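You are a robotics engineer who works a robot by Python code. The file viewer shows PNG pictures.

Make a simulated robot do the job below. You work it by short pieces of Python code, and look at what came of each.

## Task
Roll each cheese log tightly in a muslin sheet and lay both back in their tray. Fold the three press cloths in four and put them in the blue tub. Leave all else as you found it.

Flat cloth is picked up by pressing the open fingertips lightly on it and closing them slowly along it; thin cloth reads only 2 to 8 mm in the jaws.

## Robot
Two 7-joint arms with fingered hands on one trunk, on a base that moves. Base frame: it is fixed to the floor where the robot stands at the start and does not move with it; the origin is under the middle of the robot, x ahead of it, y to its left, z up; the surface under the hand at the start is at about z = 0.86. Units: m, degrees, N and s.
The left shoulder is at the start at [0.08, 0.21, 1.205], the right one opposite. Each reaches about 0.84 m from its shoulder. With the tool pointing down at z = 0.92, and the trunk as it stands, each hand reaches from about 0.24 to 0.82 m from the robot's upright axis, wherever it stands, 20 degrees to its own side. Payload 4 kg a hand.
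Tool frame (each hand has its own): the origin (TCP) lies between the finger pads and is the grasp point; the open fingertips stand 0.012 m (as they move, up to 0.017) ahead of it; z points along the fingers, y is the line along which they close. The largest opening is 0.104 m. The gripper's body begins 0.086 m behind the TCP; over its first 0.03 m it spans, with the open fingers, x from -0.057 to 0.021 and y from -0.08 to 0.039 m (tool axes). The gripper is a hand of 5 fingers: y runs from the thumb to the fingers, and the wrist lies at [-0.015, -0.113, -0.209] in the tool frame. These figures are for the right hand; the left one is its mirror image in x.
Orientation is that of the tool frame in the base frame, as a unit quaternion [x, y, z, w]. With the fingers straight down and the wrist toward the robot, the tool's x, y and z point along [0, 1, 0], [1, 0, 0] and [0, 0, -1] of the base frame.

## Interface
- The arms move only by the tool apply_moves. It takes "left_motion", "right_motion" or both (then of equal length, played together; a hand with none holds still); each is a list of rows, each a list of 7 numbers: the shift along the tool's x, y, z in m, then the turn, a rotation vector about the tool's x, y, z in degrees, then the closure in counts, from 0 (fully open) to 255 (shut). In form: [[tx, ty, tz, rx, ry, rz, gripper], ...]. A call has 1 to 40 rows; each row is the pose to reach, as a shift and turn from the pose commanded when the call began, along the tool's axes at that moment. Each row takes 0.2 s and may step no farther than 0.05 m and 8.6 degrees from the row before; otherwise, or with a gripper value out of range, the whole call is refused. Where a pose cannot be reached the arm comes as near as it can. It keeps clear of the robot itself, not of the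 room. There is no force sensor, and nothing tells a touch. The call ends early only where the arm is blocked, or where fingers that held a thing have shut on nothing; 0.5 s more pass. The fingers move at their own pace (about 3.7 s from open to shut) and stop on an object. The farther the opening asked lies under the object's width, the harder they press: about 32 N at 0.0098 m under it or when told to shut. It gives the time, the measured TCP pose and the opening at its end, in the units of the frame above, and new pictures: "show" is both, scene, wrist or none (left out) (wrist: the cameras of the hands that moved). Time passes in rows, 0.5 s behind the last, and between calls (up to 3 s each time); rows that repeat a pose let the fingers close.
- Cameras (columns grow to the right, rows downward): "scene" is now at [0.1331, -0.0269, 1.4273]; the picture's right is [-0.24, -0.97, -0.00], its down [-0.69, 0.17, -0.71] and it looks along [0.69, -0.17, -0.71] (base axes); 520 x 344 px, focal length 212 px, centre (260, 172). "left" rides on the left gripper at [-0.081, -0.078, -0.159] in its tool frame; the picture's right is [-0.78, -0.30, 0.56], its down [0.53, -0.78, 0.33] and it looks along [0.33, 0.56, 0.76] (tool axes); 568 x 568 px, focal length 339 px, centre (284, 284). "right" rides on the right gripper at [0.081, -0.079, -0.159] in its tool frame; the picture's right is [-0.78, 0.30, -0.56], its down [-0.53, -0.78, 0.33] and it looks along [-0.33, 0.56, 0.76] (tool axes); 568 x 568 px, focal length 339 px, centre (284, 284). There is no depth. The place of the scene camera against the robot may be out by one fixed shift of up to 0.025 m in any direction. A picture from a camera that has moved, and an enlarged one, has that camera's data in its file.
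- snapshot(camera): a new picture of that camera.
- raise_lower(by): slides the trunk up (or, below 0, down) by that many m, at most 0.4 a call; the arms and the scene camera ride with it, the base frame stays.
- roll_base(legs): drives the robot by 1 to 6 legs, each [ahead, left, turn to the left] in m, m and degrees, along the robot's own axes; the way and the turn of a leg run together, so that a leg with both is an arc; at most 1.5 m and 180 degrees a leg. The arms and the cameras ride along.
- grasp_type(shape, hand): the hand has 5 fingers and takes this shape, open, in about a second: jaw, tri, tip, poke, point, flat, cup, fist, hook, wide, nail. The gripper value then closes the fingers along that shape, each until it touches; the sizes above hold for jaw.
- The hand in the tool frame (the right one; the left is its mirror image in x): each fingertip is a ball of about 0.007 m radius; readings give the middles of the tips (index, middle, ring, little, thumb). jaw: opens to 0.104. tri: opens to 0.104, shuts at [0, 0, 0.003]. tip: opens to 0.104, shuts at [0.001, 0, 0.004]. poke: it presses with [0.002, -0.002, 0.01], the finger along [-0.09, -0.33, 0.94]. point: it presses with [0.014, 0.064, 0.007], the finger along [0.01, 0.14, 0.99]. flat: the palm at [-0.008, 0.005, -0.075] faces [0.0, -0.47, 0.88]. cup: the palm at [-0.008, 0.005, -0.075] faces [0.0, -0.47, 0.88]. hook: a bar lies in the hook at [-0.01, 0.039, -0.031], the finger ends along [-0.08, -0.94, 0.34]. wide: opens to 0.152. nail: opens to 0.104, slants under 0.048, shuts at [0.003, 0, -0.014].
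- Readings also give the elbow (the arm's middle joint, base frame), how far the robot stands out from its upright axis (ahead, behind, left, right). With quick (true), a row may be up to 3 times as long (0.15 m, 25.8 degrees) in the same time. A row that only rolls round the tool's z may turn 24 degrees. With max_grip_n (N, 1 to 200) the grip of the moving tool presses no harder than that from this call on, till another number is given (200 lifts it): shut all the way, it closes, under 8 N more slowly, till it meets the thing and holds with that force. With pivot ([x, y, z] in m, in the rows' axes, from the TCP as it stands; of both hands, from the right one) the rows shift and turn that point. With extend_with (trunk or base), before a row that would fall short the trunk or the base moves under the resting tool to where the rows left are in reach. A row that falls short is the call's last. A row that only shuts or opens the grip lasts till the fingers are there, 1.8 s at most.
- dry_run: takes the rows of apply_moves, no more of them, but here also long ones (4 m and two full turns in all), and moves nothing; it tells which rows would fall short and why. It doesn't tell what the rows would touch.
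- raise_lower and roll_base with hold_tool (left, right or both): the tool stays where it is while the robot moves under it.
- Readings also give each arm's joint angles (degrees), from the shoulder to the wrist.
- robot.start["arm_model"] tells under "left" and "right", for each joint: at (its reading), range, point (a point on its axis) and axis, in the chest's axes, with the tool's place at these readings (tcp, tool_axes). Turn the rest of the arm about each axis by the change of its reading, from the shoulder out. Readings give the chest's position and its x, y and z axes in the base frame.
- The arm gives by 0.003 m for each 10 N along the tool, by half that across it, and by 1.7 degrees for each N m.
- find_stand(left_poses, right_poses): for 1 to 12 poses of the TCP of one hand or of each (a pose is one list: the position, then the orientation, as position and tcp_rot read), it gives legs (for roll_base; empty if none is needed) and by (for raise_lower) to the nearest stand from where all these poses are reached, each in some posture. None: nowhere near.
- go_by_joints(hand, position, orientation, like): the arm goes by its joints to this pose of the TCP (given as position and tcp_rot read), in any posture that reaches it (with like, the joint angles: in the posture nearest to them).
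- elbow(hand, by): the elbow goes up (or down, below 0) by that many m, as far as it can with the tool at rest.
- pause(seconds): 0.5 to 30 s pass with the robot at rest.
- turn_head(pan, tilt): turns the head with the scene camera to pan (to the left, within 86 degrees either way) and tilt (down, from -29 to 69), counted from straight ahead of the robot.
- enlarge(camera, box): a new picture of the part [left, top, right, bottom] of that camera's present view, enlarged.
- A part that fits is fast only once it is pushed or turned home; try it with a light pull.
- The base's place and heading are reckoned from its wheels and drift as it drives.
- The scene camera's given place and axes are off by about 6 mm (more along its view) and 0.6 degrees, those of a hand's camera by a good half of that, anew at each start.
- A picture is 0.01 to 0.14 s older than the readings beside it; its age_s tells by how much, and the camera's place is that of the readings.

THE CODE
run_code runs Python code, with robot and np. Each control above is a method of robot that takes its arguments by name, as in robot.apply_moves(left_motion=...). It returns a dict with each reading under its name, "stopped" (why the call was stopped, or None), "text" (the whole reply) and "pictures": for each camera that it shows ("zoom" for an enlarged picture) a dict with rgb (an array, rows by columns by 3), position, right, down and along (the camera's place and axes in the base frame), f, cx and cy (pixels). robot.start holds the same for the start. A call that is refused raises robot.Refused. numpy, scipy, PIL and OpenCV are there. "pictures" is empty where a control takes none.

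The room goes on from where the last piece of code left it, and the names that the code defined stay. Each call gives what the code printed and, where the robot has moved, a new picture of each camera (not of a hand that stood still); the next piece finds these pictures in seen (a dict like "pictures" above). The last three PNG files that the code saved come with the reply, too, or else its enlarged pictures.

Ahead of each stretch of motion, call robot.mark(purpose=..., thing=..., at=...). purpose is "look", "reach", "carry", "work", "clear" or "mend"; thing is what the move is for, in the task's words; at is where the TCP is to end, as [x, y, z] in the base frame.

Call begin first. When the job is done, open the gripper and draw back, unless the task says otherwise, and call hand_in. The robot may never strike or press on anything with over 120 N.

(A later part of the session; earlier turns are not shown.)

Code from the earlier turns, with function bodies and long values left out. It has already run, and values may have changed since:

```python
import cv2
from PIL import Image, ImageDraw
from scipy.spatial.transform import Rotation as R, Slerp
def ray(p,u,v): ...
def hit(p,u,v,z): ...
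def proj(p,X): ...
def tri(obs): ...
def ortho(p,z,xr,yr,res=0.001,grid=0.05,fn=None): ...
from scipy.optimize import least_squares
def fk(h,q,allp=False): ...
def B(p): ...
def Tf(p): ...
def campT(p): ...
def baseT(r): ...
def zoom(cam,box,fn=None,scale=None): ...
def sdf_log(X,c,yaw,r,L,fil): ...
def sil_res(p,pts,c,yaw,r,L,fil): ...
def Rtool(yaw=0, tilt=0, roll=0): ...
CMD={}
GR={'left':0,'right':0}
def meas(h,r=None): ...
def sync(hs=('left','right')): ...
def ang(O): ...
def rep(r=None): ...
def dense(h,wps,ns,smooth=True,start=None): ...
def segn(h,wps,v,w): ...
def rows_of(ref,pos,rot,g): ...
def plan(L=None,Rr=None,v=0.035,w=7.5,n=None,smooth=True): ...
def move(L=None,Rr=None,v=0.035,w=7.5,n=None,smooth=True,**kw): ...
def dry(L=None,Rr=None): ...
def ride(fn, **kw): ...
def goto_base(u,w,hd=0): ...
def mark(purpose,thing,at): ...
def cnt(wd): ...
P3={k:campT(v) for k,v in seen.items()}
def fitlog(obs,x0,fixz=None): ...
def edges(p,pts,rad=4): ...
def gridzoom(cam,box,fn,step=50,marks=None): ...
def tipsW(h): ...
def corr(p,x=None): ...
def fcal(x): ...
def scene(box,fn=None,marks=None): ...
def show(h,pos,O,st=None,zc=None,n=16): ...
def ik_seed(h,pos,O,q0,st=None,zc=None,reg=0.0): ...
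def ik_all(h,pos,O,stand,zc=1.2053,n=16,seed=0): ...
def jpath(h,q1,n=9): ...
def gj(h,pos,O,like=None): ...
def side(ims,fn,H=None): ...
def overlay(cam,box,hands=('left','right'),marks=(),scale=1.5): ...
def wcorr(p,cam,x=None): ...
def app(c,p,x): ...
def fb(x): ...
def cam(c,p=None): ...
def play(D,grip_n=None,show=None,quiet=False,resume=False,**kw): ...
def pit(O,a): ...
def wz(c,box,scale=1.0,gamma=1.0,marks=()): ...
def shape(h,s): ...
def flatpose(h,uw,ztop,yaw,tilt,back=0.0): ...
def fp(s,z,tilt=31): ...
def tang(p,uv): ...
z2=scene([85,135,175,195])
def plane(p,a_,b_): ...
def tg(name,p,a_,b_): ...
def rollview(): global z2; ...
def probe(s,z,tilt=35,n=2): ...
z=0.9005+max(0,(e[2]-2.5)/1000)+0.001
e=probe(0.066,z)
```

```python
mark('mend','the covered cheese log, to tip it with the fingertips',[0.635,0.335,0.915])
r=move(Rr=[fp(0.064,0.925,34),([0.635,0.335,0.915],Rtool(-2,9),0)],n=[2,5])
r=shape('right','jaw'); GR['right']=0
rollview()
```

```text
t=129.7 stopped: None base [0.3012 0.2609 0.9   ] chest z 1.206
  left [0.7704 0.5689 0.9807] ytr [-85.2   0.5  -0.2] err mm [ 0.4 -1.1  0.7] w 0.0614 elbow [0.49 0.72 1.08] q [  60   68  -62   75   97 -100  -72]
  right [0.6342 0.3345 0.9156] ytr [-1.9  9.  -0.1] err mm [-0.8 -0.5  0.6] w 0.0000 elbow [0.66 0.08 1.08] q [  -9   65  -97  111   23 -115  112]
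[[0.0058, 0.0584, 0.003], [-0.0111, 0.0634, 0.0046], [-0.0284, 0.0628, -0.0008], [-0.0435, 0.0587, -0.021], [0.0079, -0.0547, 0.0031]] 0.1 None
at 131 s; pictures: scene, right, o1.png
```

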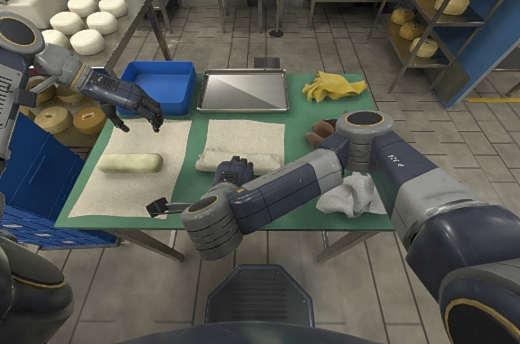

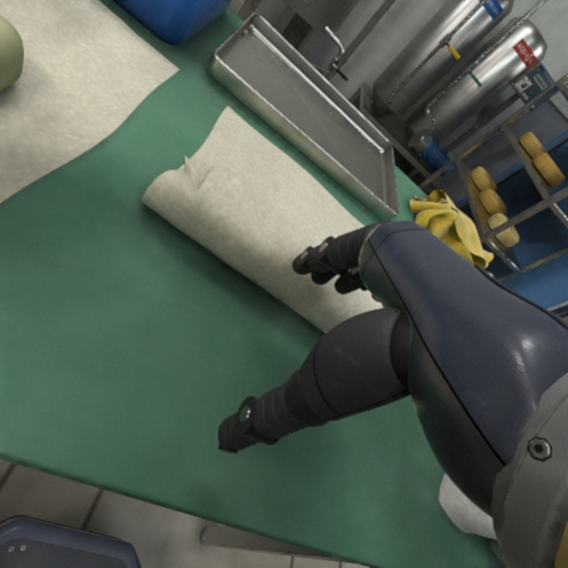

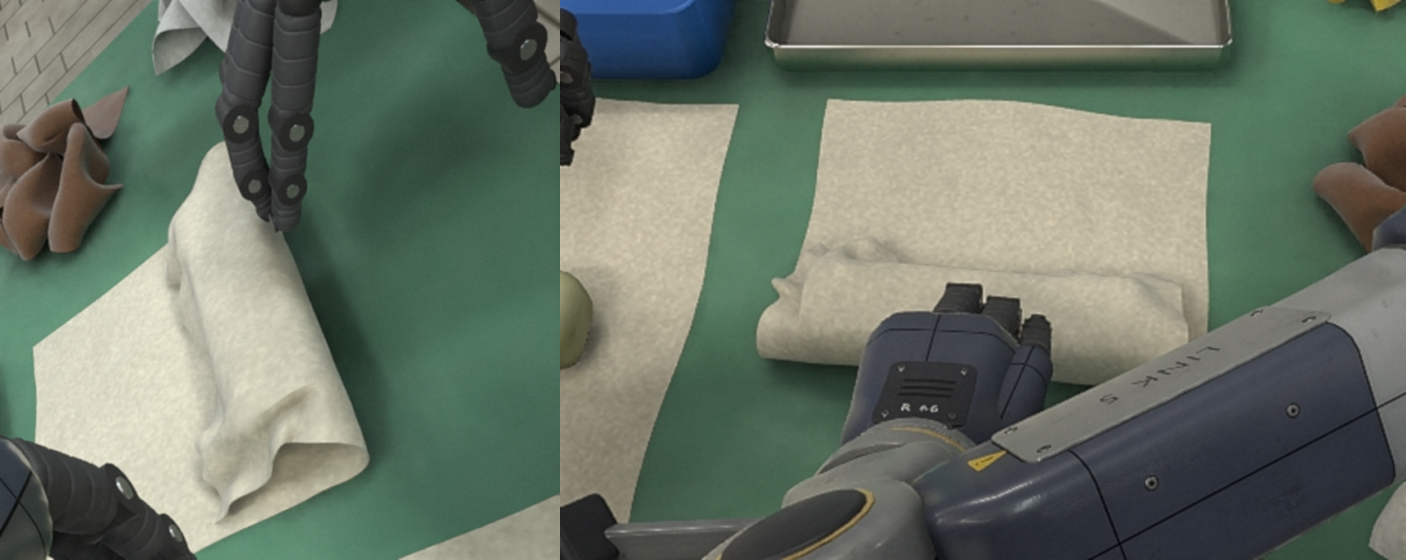

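```python
LA,LB,LC=0.054,0.042,0.015
def supp(n,a=LA,b=LB): return (a/2-LC)*abs(n[0])+(b/2-LC)*abs(n[2])+LC
def logline(p,a_,b_,sign,w,zc=0.882,a=LA,b=LB):
    n,c=plane(p,a_,b_); u=(c-sign*supp(n,a,b)-n[1]*w-n[2]*zc)/n[0]; return round(u,4),round(np.degrees(np.arctan2(n[1],n[0])),1)
k=688/560; pr=cam('right')
print('right cam',logline(pr,(190,238),(315,325),-1,0.325))
print('scene',logline(z2,((850-560)*k,365*k),((1090-560)*k,383*k),-1,0.325),'far',logline(z2,((900-560)*k,262*k),((1100-560)*k,276*k),1,0.325))
print('ends',hit(z2,(803-560)*k,300*k,0.902),hit(z2,(757-560)*k,335*k,0.89),hit(z2,(1187-560)*k,350*k,0.90))
print('far edge',[hit(z2,(x-560)*k,y*k,0.861) for x,y in [(827,99),(1010,101),(1211,124)]])
def cyc(th,z0=0.003,dl=0.002,a=LA,b=LB):
    t=np.radians(np.linspace(0,th,200)); hc=(a/2-LC)*np.abs(np.sin(t))+(b/2-LC)*np.abs(np.cos(t))+LC
    x=np.trapezoid(hc,t) if hasattr(np,'trapezoid') else np.trapz(hc,t); t=t[-1]; bx,bz=-(a/2+0.007-dl),z0
    return np.array([x+bx*np.cos(t)+bz*np.sin(t),hc[-1]-bx*np.sin(t)+bz*np.cos(t)]),x
for th in range(0,181,20): print(th,cyc(th))
```

```text
right cam (np.float64(0.7297), np.float64(-2.9))
scene (np.float64(0.7322), np.float64(-4.0)) far (np.float64(0.7357), np.float64(-3.9))
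ends [0.7333 0.4199 0.902 ] [0.7179 0.4455 0.89  ] [0.7063 0.2121 0.9   ]
far edge [array([0.9189, 0.44  , 0.861 ]), array([0.9193, 0.3189, 0.861 ]), array([0.9014, 0.1869, 0.861 ])]
0 (array([-0.032,  0.024]), np.float64(0.0))
20 (array([-0.021 ,  0.0385]), np.float64(0.00801179645477328))
40 (array([-0.0054,  0.0502]), np.float64(0.017136161017713942))
60 (array([0.0135, 0.0576]), np.float64(0.02690408985384867))
80 (array([0.0342, 0.0599]), np.float64(0.036768954487796976))
100 (array([0.0549, 0.0589]), np.float64(0.046354782607310165))
120 (array([0.0748, 0.0546]), np.float64(0.05621966977171364))
140 (array([0.0924, 0.0456]), np.float64(0.06598741337794764))
160 (array([0.1062, 0.0329]), np.float64(0.07511161665774015))
180 (array([0.1151, 0.018 ]), np.float64(0.08312351596347109))
at 131 s; pictures: none, as the robot has not moved
```

```python
def tip_pose(h,c,yaw,xz,tilt=4,g=0):
    O=Rtool(yaw,tilt); d=np.array([np.cos(np.radians(yaw)),np.sin(np.radians(yaw)),0]); F=np.array([-0.011 if h=='right' else 0.011,0.060,0.004])
    return (np.array([c[0],c[1],0.861+xz[1]])+d*xz[0]-O@F,O,g)
C1=(0.7316,0.335); YW=-3.6
mark('work','roll the cheese log in the muslin sheet',tip_pose('right',C1,YW,cyc(180)[0])[0])
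W=[tip_pose('right',C1,YW,(-0.042,0.028),5),tip_pose('right',C1,YW,(-0.034,0.022),4)]+[tip_pose('right',C1,YW,cyc(t)[0]) for t in (10,20,40,60,80,95)]
r=move(Rr=W,n=[3,2,2,2,3,3,3,2])
print(r['right_fingertips']); rollview()
```

```text
t=135.0 stopped: None base [0.3012 0.2609 1.    ] chest z 1.206
  left [0.7707 0.5691 0.9805] ytr [-85.2   0.5  -0.2] err mm [ 0.7 -0.9  0.5] w 0.0614 elbow [0.49 0.72 1.08] q [  60   68  -62   75   97 -100  -72]
  right [0.7223 0.346  0.92  ] ytr [-3.7  4.2 -0.1] err mm [ 0.4 -0.6  0.1] w 0.1022 elbow [0.66 0.05 1.1 ] q [  -2   69  -90   98   28 -102   99]
[[0.0058, 0.0584, 0.003], [-0.0106, 0.0587, 0.0047], [-0.0276, 0.0597, -0.0006], [-0.0429, 0.0534, -0.017], [0.0009, -0.0601, 0.0019]]
at 135 s; pictures: scene, right, o1.png
```

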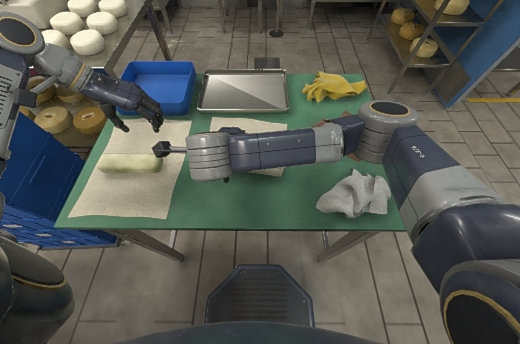

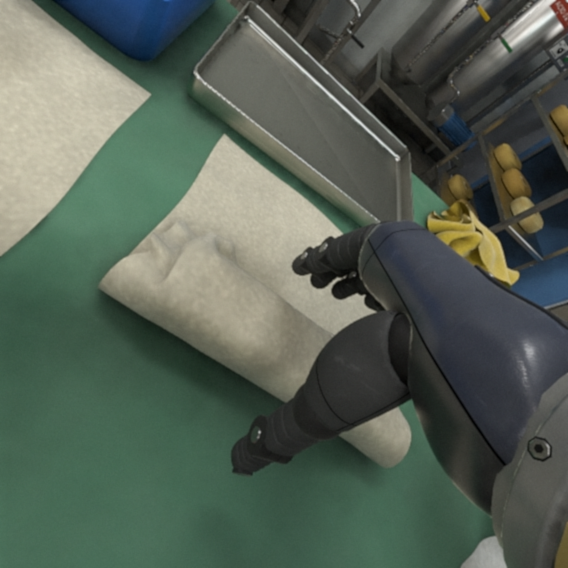

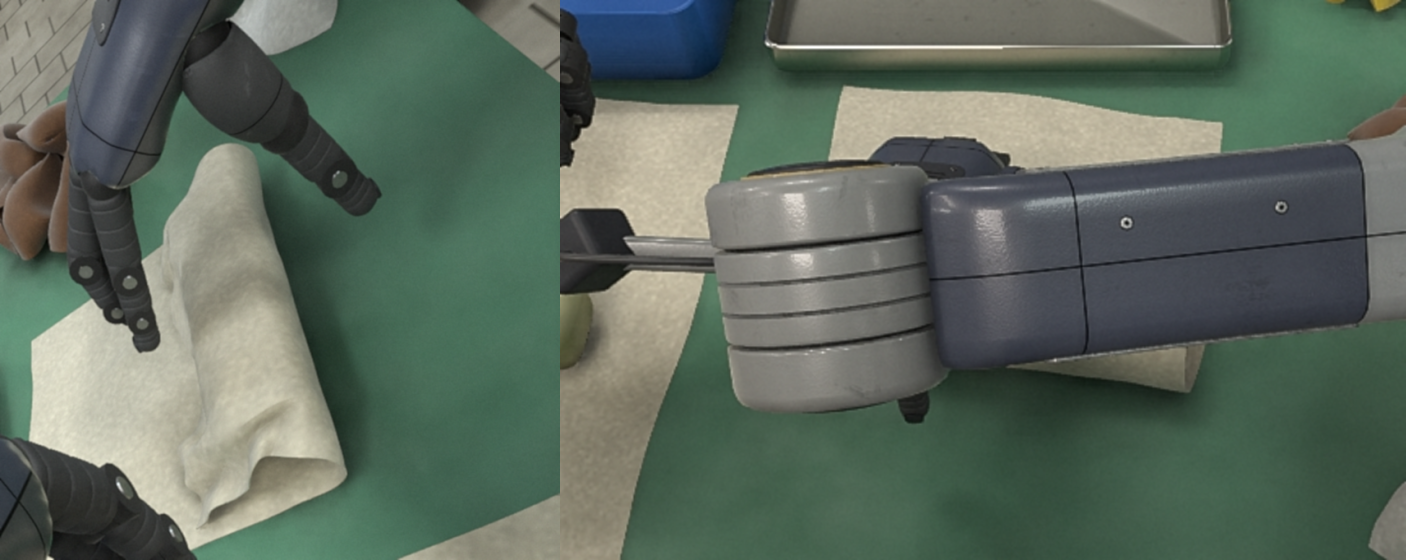

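```python
k=688/560; pr=cam('right')
FL=hit(z2,(844-560)*k,86*k,0.861); FR=hit(z2,(1222-560)*k,123*k,0.861); print(FL,FR,hit(pr,224,134,0.861),hit(z2,(1020-560)*k,94*k,0.861))
print('left edge',hit(pr,200,178,0.861),'log',logline(pr,(160,330),(290,403),-1,0.33))
pl=cam('left',robot.snapshot(camera='left')['pictures']['left']); print('FR from left',hit(pl,190+32/2,342/2,0.861))
print('tray near wall',hit(pr,196,101,0.861),hit(pr,350,218,0.861))
show('right',[0.875,0.235,0.872],Rtool(78,0.8)); show('left',[0.895,0.385,0.872],Rtool(-92,0.8))
```

```text
[0.9311 0.43   0.861 ] [0.9027 0.1794 0.861 ] [0.9281 0.4306 0.861 ] [0.9259 0.3124 0.861 ]
left edge [0.8589 0.429  0.861 ] log (np.float64(0.74), np.float64(-4.1))
FR from left [0.9034 0.1847 0.861 ]
tray near wall [0.9425 0.4668 0.861 ] [0.948 0.264 0.861]
right [0.875, 0.235, 0.872] 16
    [ 23.  67. -80.  59.  94. -60. -52.] [ 0.63 -0.07  1.09]
    [ 22.  62. -70.  59.  85. -66. -52.] [ 0.62 -0.06  1.06]
    [  9.  49. -32.  59.  56. -81. -57.] [0.6  0.01 1.  ]
    [  5.  48. -23.  59.  50. -84. -59.] [0.59 0.03 0.99]
left [0.895, 0.385, 0.872] 16
    [  7.  58. -16.  38.  51. -94. -87.] [0.62 0.51 1.03]
    [ 15.  63. -44.  38.  76. -87. -83.] [0.62 0.56 1.06]
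    [ 19.  67. -63.  38.  93. -81. -83.] [0.63 0.59 1.08]
    [ 21.  75. -88.  38. 118. -73. -85.] [0.64 0.6  1.13]
at 135 s; pictures: none, as the robot has not moved
```

```python
OL,OR=pit(Rtool(-96,0.8),-4),Rtool(84,0.8)
pL,pR=np.array([0.892,0.383,0.8708]),np.array([0.878,0.234,0.871])
mark('reach','the far corners of the right muslin sheet',pR)
up=np.array([0,0,1.])
r=move(L=[([0.80,0.54,0.98],Rtool(-88,0),105),([0.875,0.42,0.945],OL,110),(pL+0.012*up,OL,112),(pL,OL,112)],
       Rr=[([0.78,0.27,0.945],Rtool(35,2),60),([0.86,0.228,0.925],Rtool(78,1),105),(pR+0.012*up,OR,112),(pR,OR,112)],n=[5,6,3,4],grip_n=25)
print(r['left_fingertips'],r['right_fingertips'])
```

```text
t=139.2 stopped: None base [0.3012 0.2609 0.9   ] chest z 1.206
  left [0.8917 0.38   0.8723] ytr [-96.    0.6   3.7] err mm [-0.3 -3.   1.5] w 0.0587 elbow [0.62 0.59 1.08] q [ 22  66 -64  44  92 -80 -85]
  right [0.8781 0.2336 0.873 ] ytr [84.2  0.9 -0.2] err mm [ 0.1 -0.4  2. ] w 0.0602 elbow [ 0.64 -0.07  1.1 ] q [ 22  71 -83  55 102 -62 -60]
[[-0.0063, 0.0357, 0.0037], [0.0104, 0.0379, 0.0037], [0.0282, 0.0366, -0.0002], [0.0433, 0.0389, -0.0122], [-0.0003, -0.0377, 0.003]] [[0.006, 0.0367, 0.0041], [-0.0104, 0.0361, 0.0047], [-0.0268, 0.0368, 0.0009], [-0.043, 0.0399, -0.0121], [0.0, -0.0378, 0.0033]]
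at 139 s; pictures: scene, right, left
```

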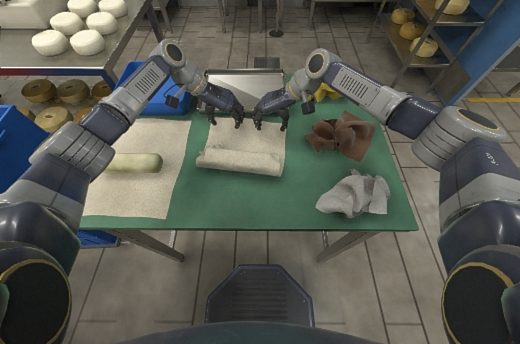

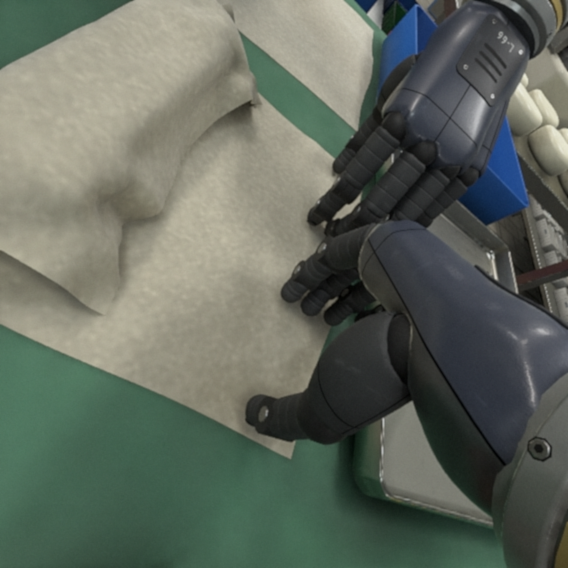

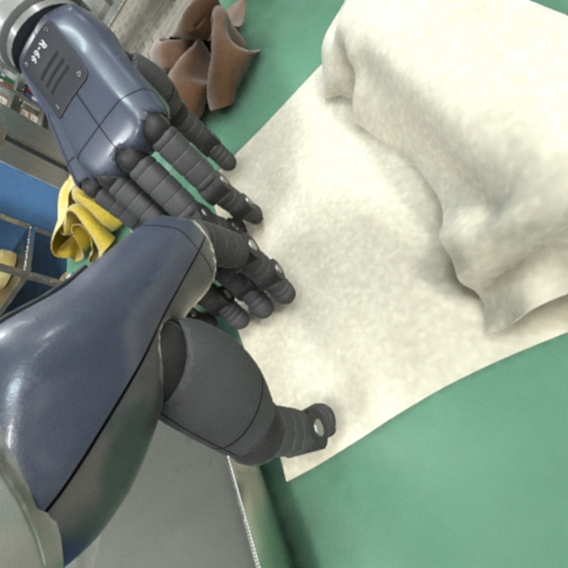

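```python
e2=np.array([0.1045,0.9945,0])
mark('work','pinch the far corners of the right muslin sheet',pR+0.008*e2)
pL1=np.array([0.892,0.381,0.871]); pR1=pR+0.0004*up
r=move(L=[(pL1,OL,120),(pL1-0.007*e2,OL,255),(pL1-0.007*e2+0.0003*up,OL,255)],Rr=[(pR1,OR,120),(pR1+0.008*e2,OR,255),(pR1+0.008*e2+0.0003*up,OR,255)],n=[1,16,2],smooth=False,resume=True)
print(r['left_fingertips'],r['right_fingertips'])
```

```text
STOPPED stopped in row 3 (left hand): the held thing left the tool; the commanded pose is now the measured one
t=140.2 stopped: stopped in row 3 (left hand): the held thing left the tool; the commanded pose is now the measured one base [0.3012 0.2609 1.    ] chest z 1.206
  left [0.8917 0.3778 0.8725] ytr [-96.    0.6   3.7] err mm [-0.2 -2.3  1.5] w 0.0461 elbow [0.62 0.59 1.08] q [ 22  66 -64  45  92 -80 -84]
  right [0.8784 0.2336 0.8719] ytr [84.2  1.1 -0.1] err mm [ 0.3 -1.4  0.5] w 0.0323 elbow [ 0.64 -0.07  1.1 ] q [ 22  71 -83  55 102 -62 -60]
STOPPED stopped in row 3 (left hand): the held thing left the tool; the commanded pose is now the measured one
t=141.9 stopped: stopped in row 3 (left hand): the held thing left the tool; the commanded pose is now the measured one base [0.3012 0.2609 1.    ] chest z 1.206
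  left [0.892  0.3791 0.8726] ytr [-96.    0.6   3.6] err mm [0.3 0.3 1.6] w 0.0399 elbow [0.62 0.59 1.08] q [ 22  66 -64  45  92 -80 -84]
  right [0.8783 0.237  0.8727] ytr [84.2  0.5 -0. ] err mm [0.1 0.5 1.3] w 0.0270 elbow [ 0.64 -0.06  1.1 ] q [ 21  71 -83  55 102 -62 -59]
STOPPED stopped in row 3 (right hand): the held thing left the tool; the commanded pose is now the measured one
t=148.7 stopped: stopped in row 3 (right hand): the held thing left the tool; the commanded pose is now the measured one base [0.3012 0.2609 0.9   ] chest z 1.206
  left [0.8913 0.377  0.8727] ytr [-95.9   0.5   4. ] err mm [-0.3 -0.6  1.7] w 0.0377 elbow [0.62 0.59 1.07] q [ 22  66 -64  45  92 -80 -84]
  right [0.8788 0.2379 0.8732] ytr [84.1  1.  -0. ] err mm [ 0.3 -0.1  1.8] w 0.0274 elbow [ 0.64 -0.06  1.1 ] q [ 21  71 -83  54 102 -62 -60]
t=170.3 stopped: None base [0.3012 0.2609 1.    ] chest z 1.206
  left [0.8911 0.3736 0.8725] ytr [-95.9   0.6   4. ] err mm [-0.2 -0.5  1.2] w 0.0002 elbow [0.62 0.59 1.07] q [ 22  66 -64  45  92 -80 -84]
  right [0.8782 0.2422 0.871 ] ytr [84.1  1.  -0. ] err mm [-0.6  0.2 -0.7] w 0.0000 elbow [ 0.64 -0.06  1.1 ] q [ 20  70 -83  54 102 -62 -60]
[[-0.0072, 0.0063, 0.0035], [0.0111, 0.0055, 0.0028], [0.0275, 0.0018, -0.0001], [0.0428, 0.0031, -0.0122], [0.002, 0.0006, -0.0001]] [[0.0065, -0.0018, 0.0011], [-0.0123, 0.0021, 0.0011], [-0.0272, 0.0011, 0.0004], [-0.0425, 0.0039, -0.013], [-0.0006, 0.014, -0.0071]]
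at 170 s; pictures: scene, right, left
```

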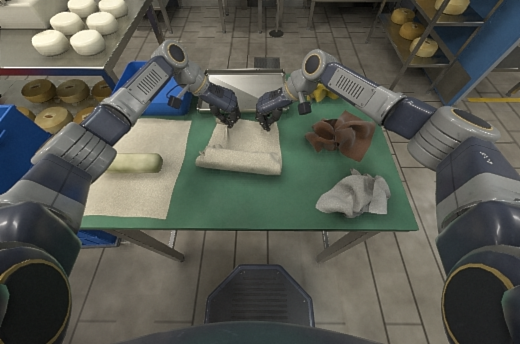

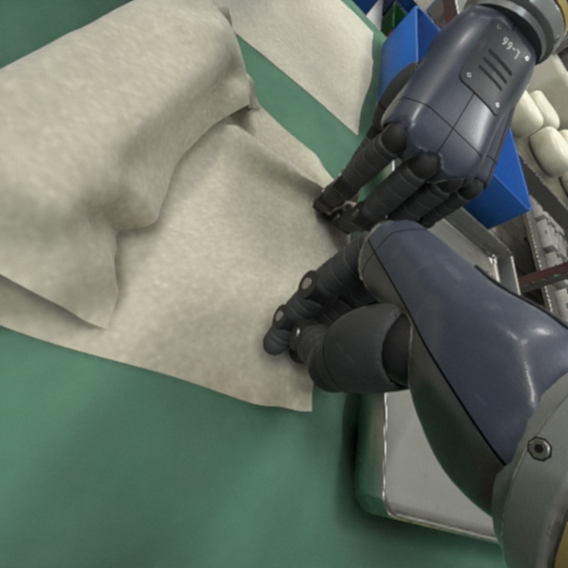

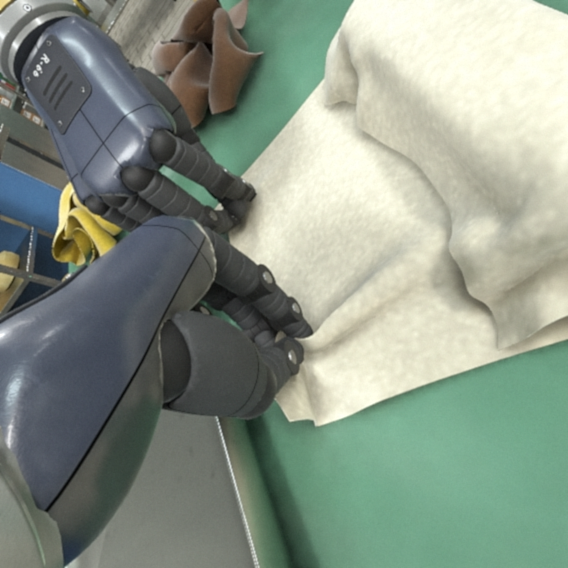

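```python
a=wz('right',[220,150,440,430],gamma=0.8); b_=wz('left',[180,190,420,450],gamma=1.5); z2=scene([200,100,300,165]); side([a['rgb'],b_['rgb'],z2['rgb']],'o1.png',H=520)
pr=cam('right'); print(hit(pr,312,411,0.861),hit(pr,250,401,0.861),hit(pr,170,375,0.861)); pl=cam('left'); print(hit(pl,288,421,0.861),hit(pl,316,426,0.861))
```

```text
[0.9122 0.2178 0.861 ] [0.8708 0.2103 0.861 ] [0.826  0.2082 0.861 ]
[0.9183 0.4001 0.861 ] [0.9034 0.4106 0.861 ]
at 171 s; pictures: o1.png
```

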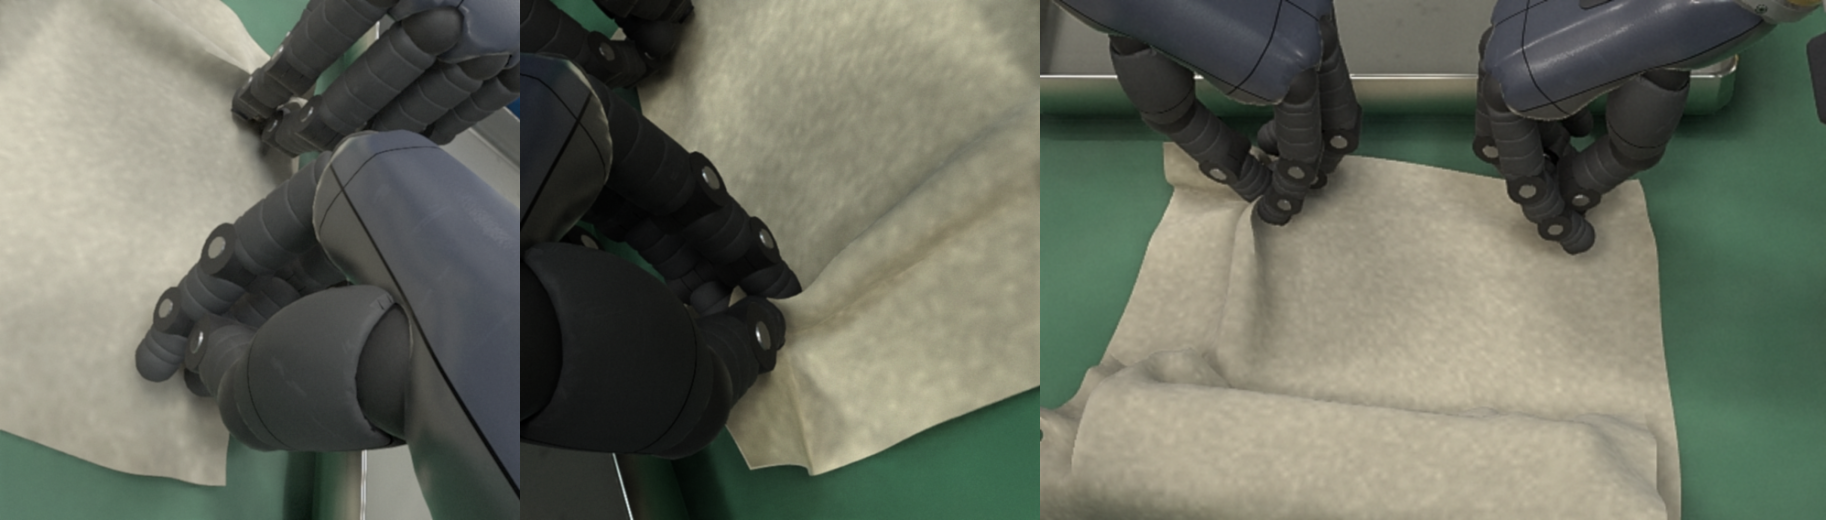

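```python
OR=Rtool(84,0.2); pR=np.array([0.882,0.262,0.8703]); pL=np.array([0.893,0.392,0.874])
mark('mend','pinch the right far corner of the muslin sheet again',pR)
r=move(L=[([0.8915,0.376,0.874],OL,255),(pL,OL,255),None],Rr=[([0.879,0.243,0.884],OR,235),(pR+0.013*up,OR,85),(pR,OR,85)],n=[2,11,4],smooth=False,resume=True)
print(r['left_fingertips'],r['right_fingertips'])
```

```text
t=175.3 stopped: None base [0.3012 0.2609 0.9   ] chest z 1.206
  left [0.8938 0.3927 0.874 ] ytr [-95.9   0.6   4.1] err mm [0.8 0.7 0. ] w 0.0000 elbow [0.62 0.6  1.08] q [ 23  66 -63  44  92 -81 -86]
  right [0.8823 0.2636 0.872 ] ytr [84.1  0.6 -0.1] err mm [0.3 1.6 1.7] w 0.0699 elbow [ 0.65 -0.04  1.1 ] q [ 16  71 -81  51 101 -61 -58]
[[-0.0033, 0.0083, 0.0035], [0.0108, 0.0068, 0.0041], [0.0276, 0.0013, 0.0004], [0.0428, 0.0031, -0.0122], [0.0034, 0.0004, 0.0003]] [[0.0063, 0.0406, 0.0037], [-0.0106, 0.0406, 0.004], [-0.028, 0.0418, 0.0001], [-0.0432, 0.0417, -0.0113], [0.0, -0.0432, 0.003]]
at 175 s; pictures: scene, right, left
```

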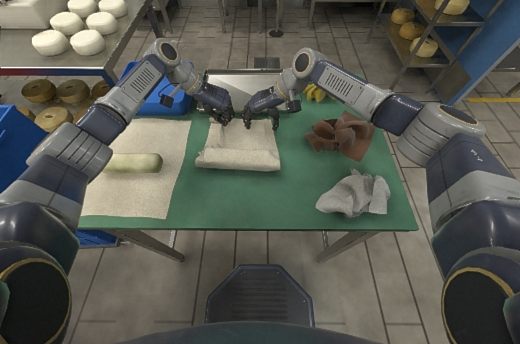

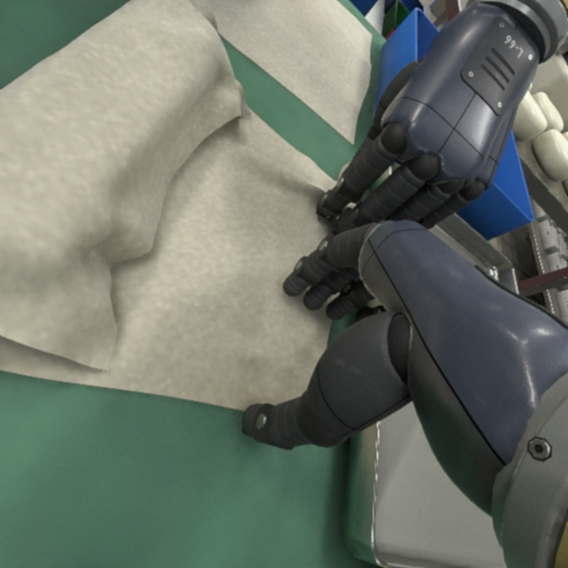

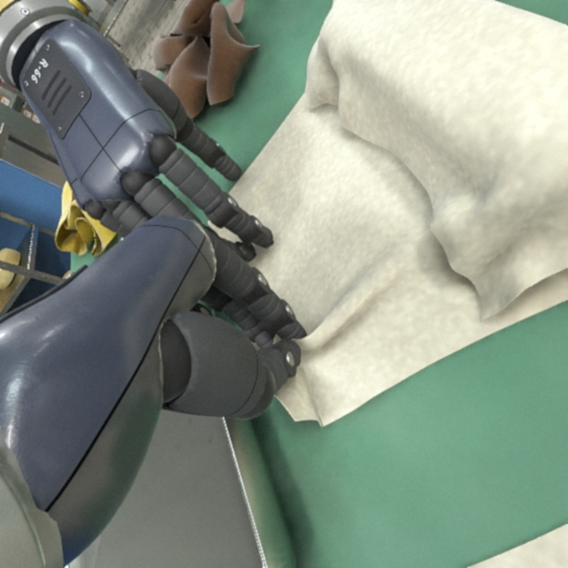

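```python
mark('work','pinch the right far corner of the muslin sheet',pR+0.01*e2)
r=move(Rr=[(pR+0.010*e2,OR,165)],n=[8],smooth=False,resume=True,grip_n=8)
print(r['right_fingertips'])
```

```text
t=177.4 stopped: None base [0.3012 0.2609 1.    ] chest z 1.205
  left [0.8939 0.3931 0.8739] ytr [-95.9   0.6   4.1] err mm [ 0.9  1.1 -0.1] w 0.0000 elbow [0.62 0.6  1.08] q [ 23  66 -63  44  92 -81 -86]
  right [0.8839 0.274  0.8715] ytr [84.1  0.5 -0. ] err mm [0.8 2.1 1.2] w 0.0345 elbow [ 0.65 -0.04  1.11] q [ 14  72 -83  50 102 -60 -58]
[[0.0066, 0.0228, 0.0023], [-0.0113, 0.0248, 0.0031], [-0.0279, 0.0203, -0.0002], [-0.043, 0.0231, -0.0115], [-0.0002, -0.0186, 0.0019]]
at 177 s; pictures: scene, right
```

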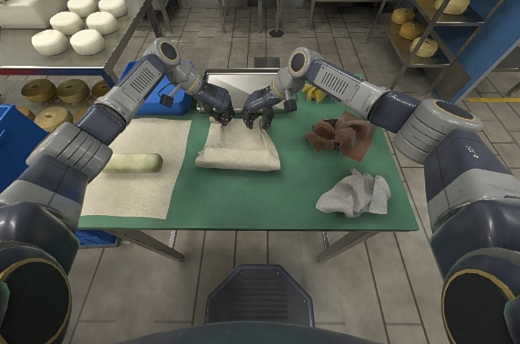

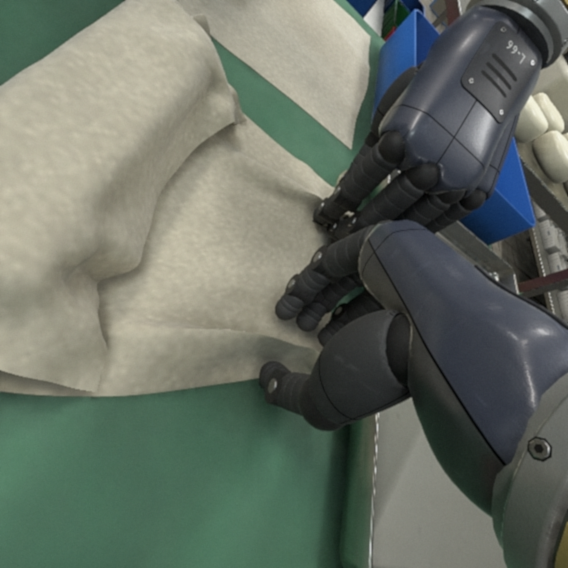

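```python
pR2=pR+0.012*e2
r=move(Rr=[(pR2,OR,255),(pR2,OR,255)],n=[8,1],smooth=False,resume=True,grip_n=8)
print(r['right_fingertips'])
a=wz('right',[220,190,440,430],gamma=0.8); z2=scene([200,100,300,165]); side([a['rgb'],z2['rgb']],'o1.png',H=480)
```

```text
t=179.8 stopped: None base [0.3012 0.2609 1.    ] chest z 1.205
  left [0.8938 0.3925 0.8739] ytr [-95.9   0.7   4.1] err mm [ 0.8  0.5 -0.1] w 0.0000 elbow [0.62 0.6  1.08] q [ 23  66 -63  44  92 -81 -86]
  right [0.8831 0.2767 0.8715] ytr [84.1  0.5 -0. ] err mm [-0.2  2.7  1.2] w 0.0175 elbow [ 0.65 -0.03  1.11] q [ 14  72 -83  50 102 -60 -58]
[[0.0057, 0.0151, 0.0031], [-0.0113, 0.0149, 0.0027], [-0.0277, 0.0122, 0.0001], [-0.0419, 0.0145, -0.0114], [0.0008, -0.006, 0.0011]]
at 180 s; pictures: scene, right, o1.png
```

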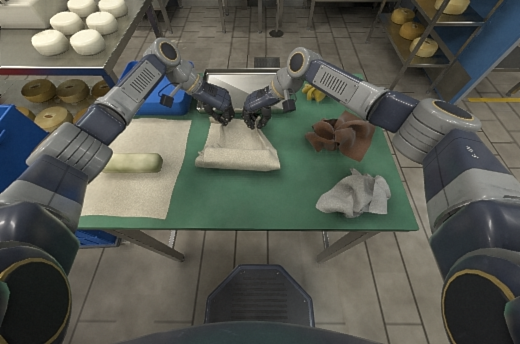

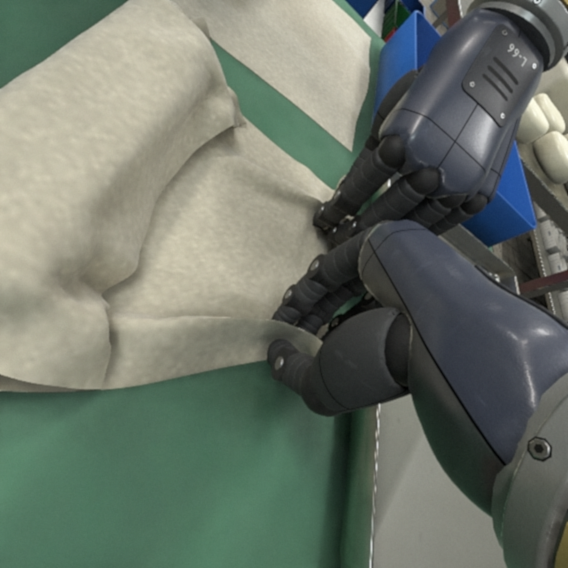

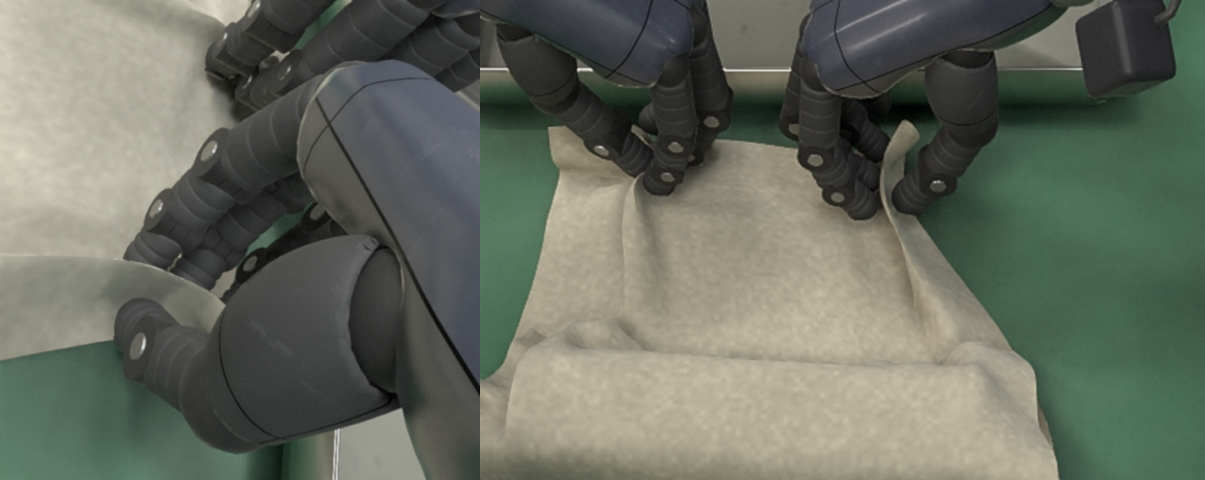

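```python
k=688/480; print(logline(z2,((650-480)*k,353*k),((930-480)*k,366*k),1,0.335))
r=move(Rr=[(pR2+0.0005*up,OR,255)],n=[3],grip_n=25); print(r['right_fingertips'])
def involute(L,angs,a=0.056,b=0.044,c=0.016):
    out=[]
    for t in angs:
        tr=np.radians(t)
        if t<=90: C=np.array([a/2-c,c]); used=a/2-c
        elif t<=180: C=np.array([a/2-c,b-c]); used=a/2-c+b-2*c
        else: C=np.array([-(a/2-c),b-c]); used=a/2-c+b-2*c+a-2*c
        used+=c*tr; P=C+c*np.array([np.sin(tr),-np.cos(tr)]); out.append(P+(L-used)*np.array([np.cos(tr),np.sin(tr)]))
    return np.array(out)
angs=[20,50,90,130,165,180]; pits=[-3,-6,-14,-22,-28,-30]
IL=involute(0.149,angs); IR=involute(0.144,angs); print(IL)
L=[([0.744+x,0.3925-0.010*t/180,0.861+z+0.006],pit(Rtool(-95,0.8),a_),255) for (x,z),a_,t in zip(IL,pits,angs)]
Rr=[([0.739+x,0.2745-0.010*t/180,0.861+z+0.006],pit(Rtool(85,0.5),a_),255) for (x,z),a_,t in zip(IR,pits,angs)]
mark('work','wind the far end of the muslin over the cheese log',Rr[-1][0])
r=move(L=L,Rr=Rr,n=[4,4,5,5,4,3])
z2=scene([170,110,320,215],'o1.png')
```

```text
(np.float64(0.749), np.float64(-2.3))
t=180.9 stopped: None base [0.3012 0.2609 0.9   ] chest z 1.205
  left [0.8939 0.3927 0.8739] ytr [-95.9   0.6   4.1] err mm [ 0.9  0.7 -0.1] w 0.0000 elbow [0.62 0.6  1.08] q [ 23  66 -63  44  92 -81 -86]
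  right [0.8837 0.2761 0.872 ] ytr [84.1  0.5 -0. ] err mm [0.4 2.2 1.2] w 0.0075 elbow [ 0.65 -0.03  1.11] q [ 14  72 -83  50 102 -60 -58]
[[0.0065, 0.0116, 0.004], [-0.0117, 0.0094, 0.0017], [-0.0275, 0.0083, 0.0002], [-0.043, 0.0088, -0.0116], [0.0006, 0.0025, -0.0023]]
[[ 0.141   0.0459]
 [ 0.1033  0.1   ]
 [ 0.028   0.1279]
 [-0.0328  0.1062]
 [-0.0601  0.0639]
 [-0.0627  0.044 ]]
t=186.4 stopped: None base [0.3012 0.2609 0.9   ] chest z 1.206
  left [0.6823 0.3829 0.9105] ytr [-96.   -2.1  29.7] err mm [ 1.1  0.4 -0.5] w 0.0000 elbow [0.38 0.66 0.97] q [ 81  38 -95 124  62 -73 -71]
  right [0.6813 0.2658 0.9097] ytr [ 84.3   3.2 -29.8] err mm [-0.   1.3 -1.3] w 0.0031 elbow [ 0.57 -0.15  1.09] q [  44   66 -109  124   28  -49    2]
at 187 s; pictures: scene, right, left, o1.png
```

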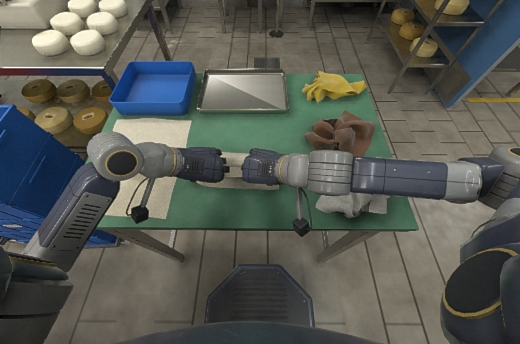

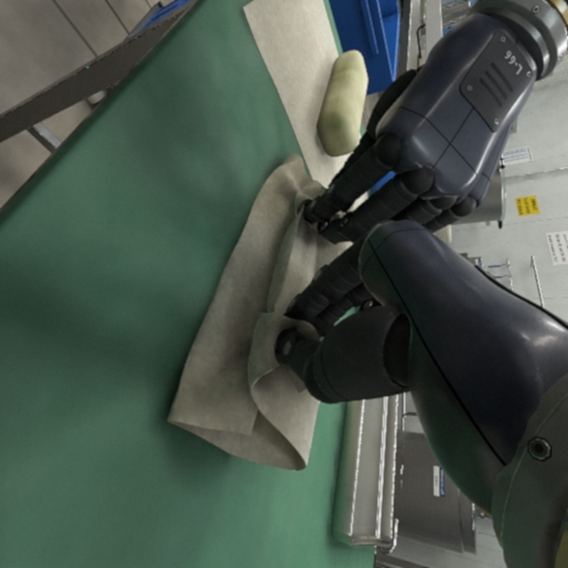

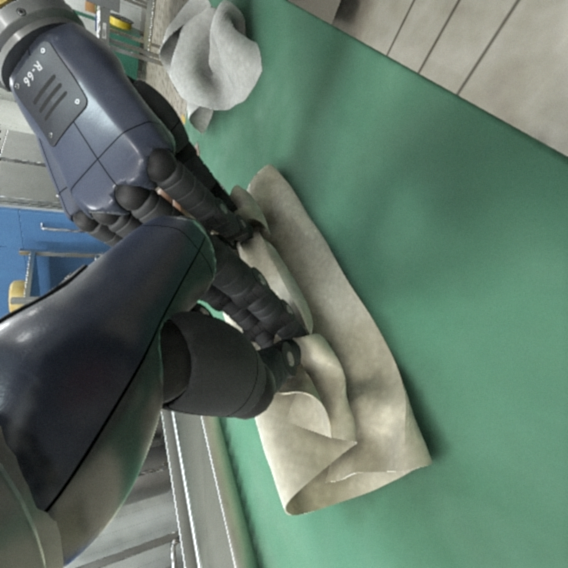

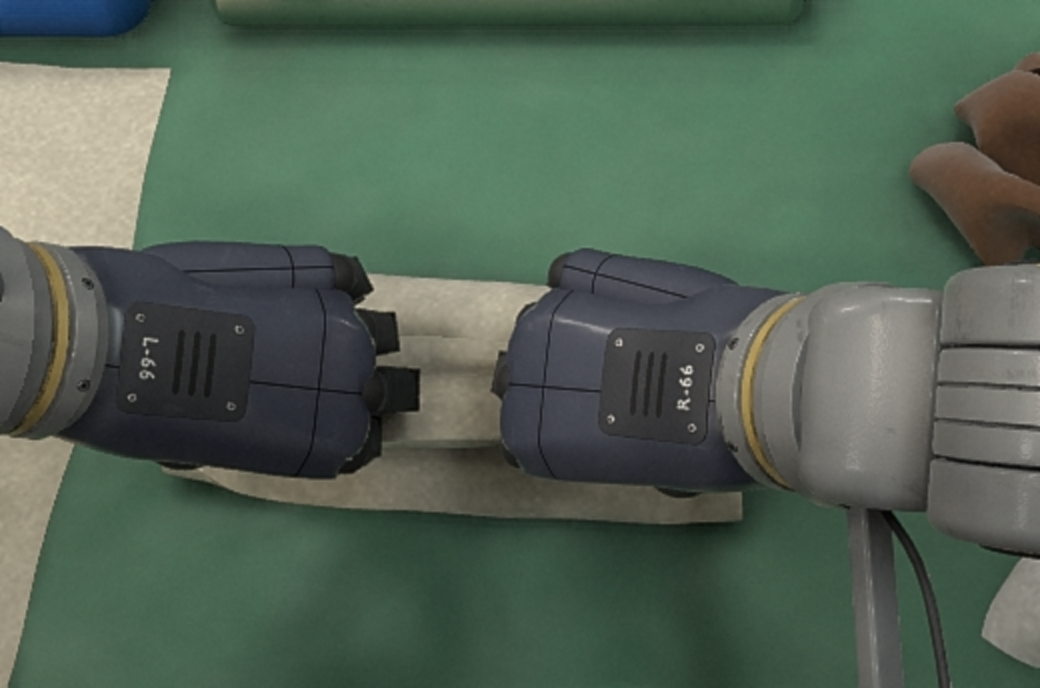

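```python
pr=cam('right'); pl=cam('left')
print(tri([(pr,168,420),(pl,268,166)]),tri([(pr,297,155),(pl,430,463)]))
for uv in [(380,275),(540,286),(380,512),(640,521),(742,520)]: print(uv,[hit(z2,*uv,z)[:2] for z in (0.865,0.885,0.905)])
a=wz('right',[130,130,400,490],gamma=0.75,scale=1.3); b_=wz('left',[200,150,470,530],gamma=1.2,scale=1.3); side([a['rgb'],b_['rgb']],'o1.png')
```

```text
(array([0.6595, 0.2132, 0.8701]), [array([3.3, 1.3]), array([ 1.8, -1. ])]) (array([0.677 , 0.4552, 0.8728]), [array([-3.4, -2. ]), array([-7.4,  2.6])])
(380, 275) [array([0.7832, 0.3765]), array([0.7691, 0.3722]), array([0.755 , 0.3678])]
(540, 286) [array([0.7782, 0.3022]), array([0.7643, 0.3007]), array([0.7504, 0.2991])]
(380, 512) [array([0.6621, 0.3644]), array([0.6526, 0.3605]), array([0.6431, 0.3566])]
(640, 521) [array([0.6596, 0.2553]), array([0.6502, 0.2555]), array([0.6408, 0.2558])]
(742, 520) [array([0.6607, 0.2126]), array([0.6513, 0.2145]), array([0.6419, 0.2163])]
at 187 s; pictures: o1.png
```

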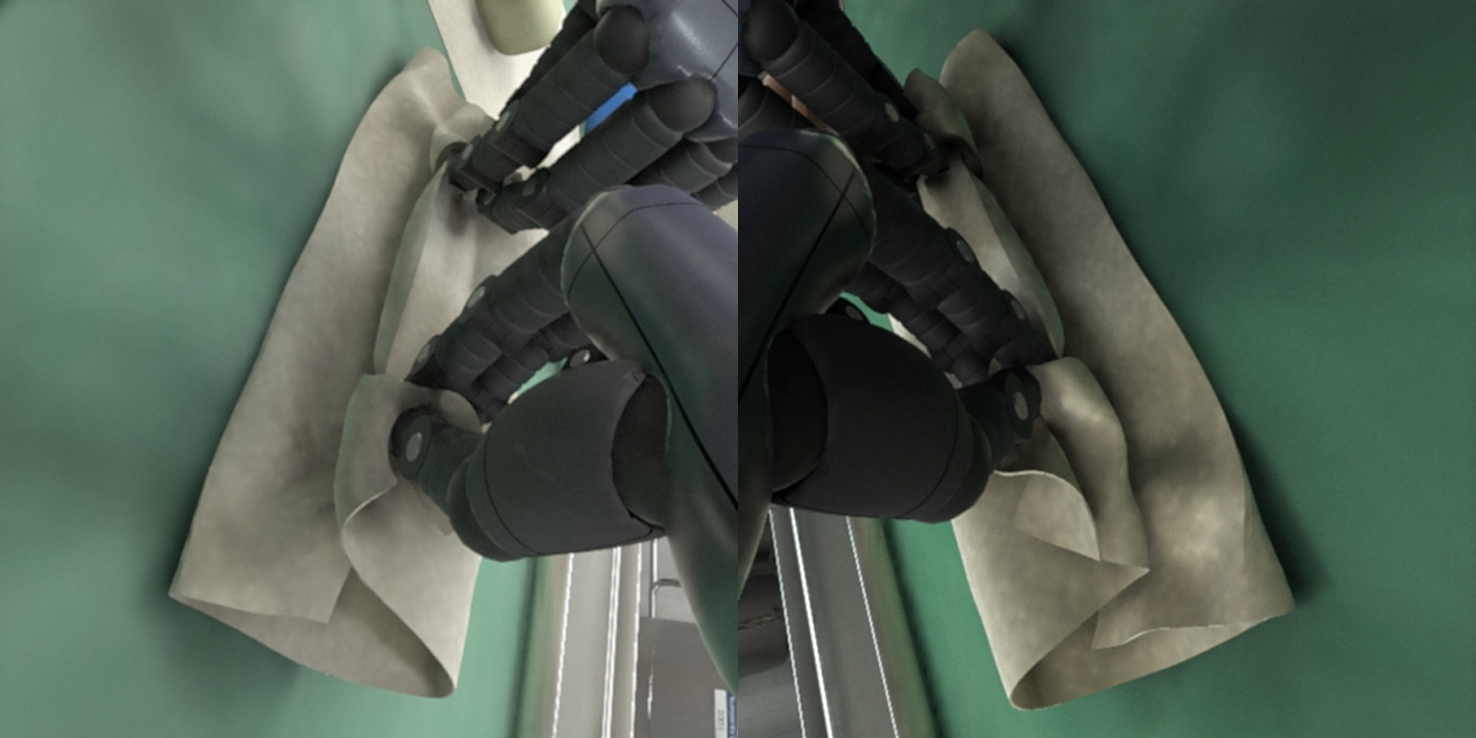

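```python
a=wz('right',[285,40,405,160],gamma=0.7,scale=1.4); Image.fromarray(a['rgb']).save('o1.png'); print(a['position'],a['rgb'].shape)
Image.fromarray(cv2.resize(P3['left']['rgb'][260:568,240:568],None,fx=2.5,fy=2.5,interpolation=cv2.INTER_CUBIC)).save('o2.png')
```

```text
[0.5239 0.1915 1.0018] (795, 795, 3)
at 187 s; pictures: o1.png, o2.png
```

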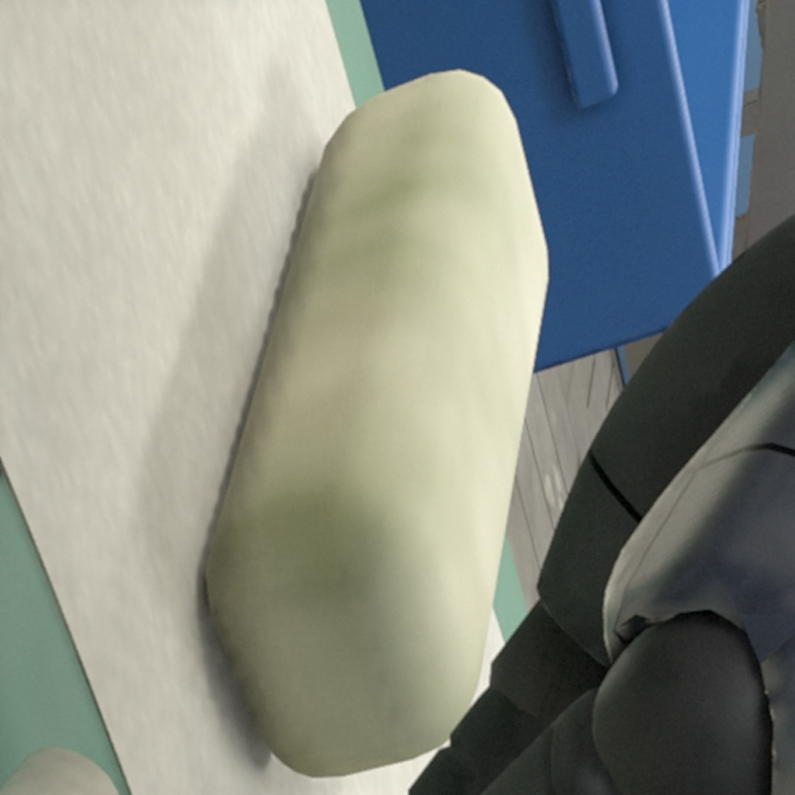

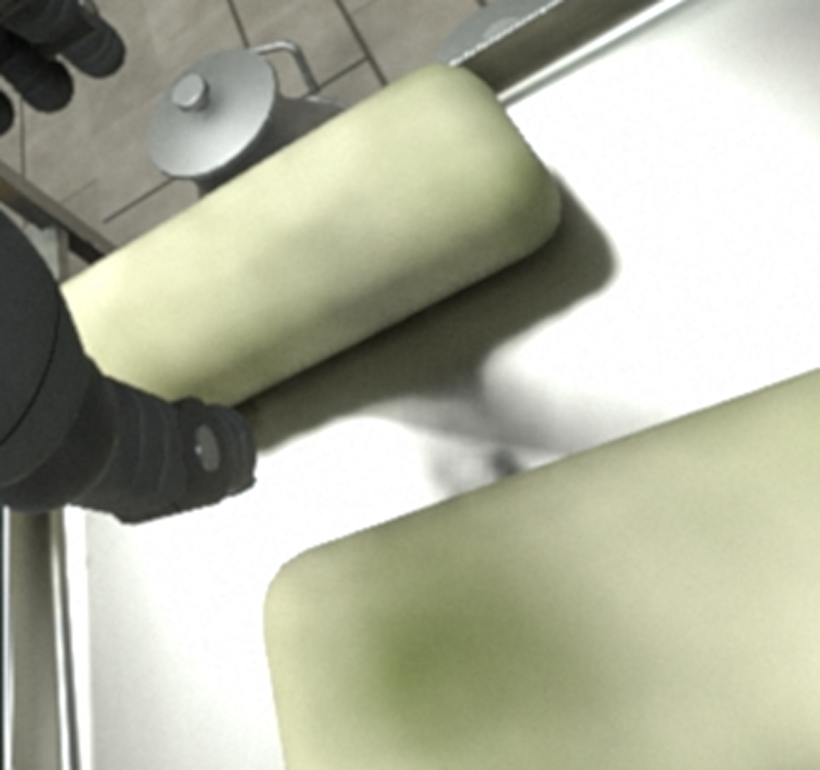

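```python
def sdf_box(X,c,yaw,hs,cr):
    d=(X-c)@R.from_euler('z',yaw).as_matrix(); q=np.abs(d)-(hs-cr)
    return np.linalg.norm(np.maximum(q,0),axis=-1)+np.minimum(q.max(-1),0)-cr
def box_res(p,pts,x):
    c=np.array(x[:3]); out=[]
    for u,v in pts:
        o,d=ray(p,u,v); ts=(c-o)@d+np.linspace(-0.12,0.12,481); out.append(sdf_box(o+ts[:,None]*d,c,x[3],np.array(x[4:7])/2,x[7]).min())
    return np.array(out)
o1=[(460,70),(410,81),(355,110),(325,150),(280,305),(240,450),(207,575),(212,615),(235,680),(275,757),(320,777),(390,767),(445,745),(475,690),(505,540),(535,370),(549,275),(535,200),(515,120),(495,86)]
zq=scene([85,135,175,195]); k=688/682
o2=[((x-682)*k,y*k) for x,y in [(950,210),(1200,208),(1500,208),(1545,238),(1577,295),(1560,380),(1540,415),(1490,430),(1200,431),(930,433),(890,422),(850,390),(825,350),(843,290),(868,240),(900,214)]]
s=least_squares(lambda x:np.r_[box_res(a,o1,x[:8]),box_res(zq,o2,x[:8]+np.r_[x[8:10],np.zeros(6)])*0.7,x[8:10]*0.2,(x[2]-x[6]/2-0.861)*0.5],[0.728,0.625,0.882,0,0.053,0.167,0.042,0.014,0,0],x_scale=0.01)
print(s.x,np.abs(s.fun).max(),np.round(s.fun*1000,1))
```

```text
[0.7281 0.6309 0.8813 0.0216 0.0529 0.1691 0.0411 0.0143 0.0007 0.0007] 0.0007464493522491486 [ 0.1  0.6 -0.1  0.3  0.2 -0.2 -0.3 -0.1  0.3 -0.2 -0.3  0.2  0.3 -0.2  0.5  0.5 -0.  -0.4 -0.5 -0.3 -0.1  0.1 -0.1 -0.7 -0.1  0.5  0.4 -0.1 -0.1 -0.  -0.2
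 -0.4 -0.   0.4  0.1  0.2  0.1  0.1 -0.2]
at 187 s; pictures: 172_zoom.png
```

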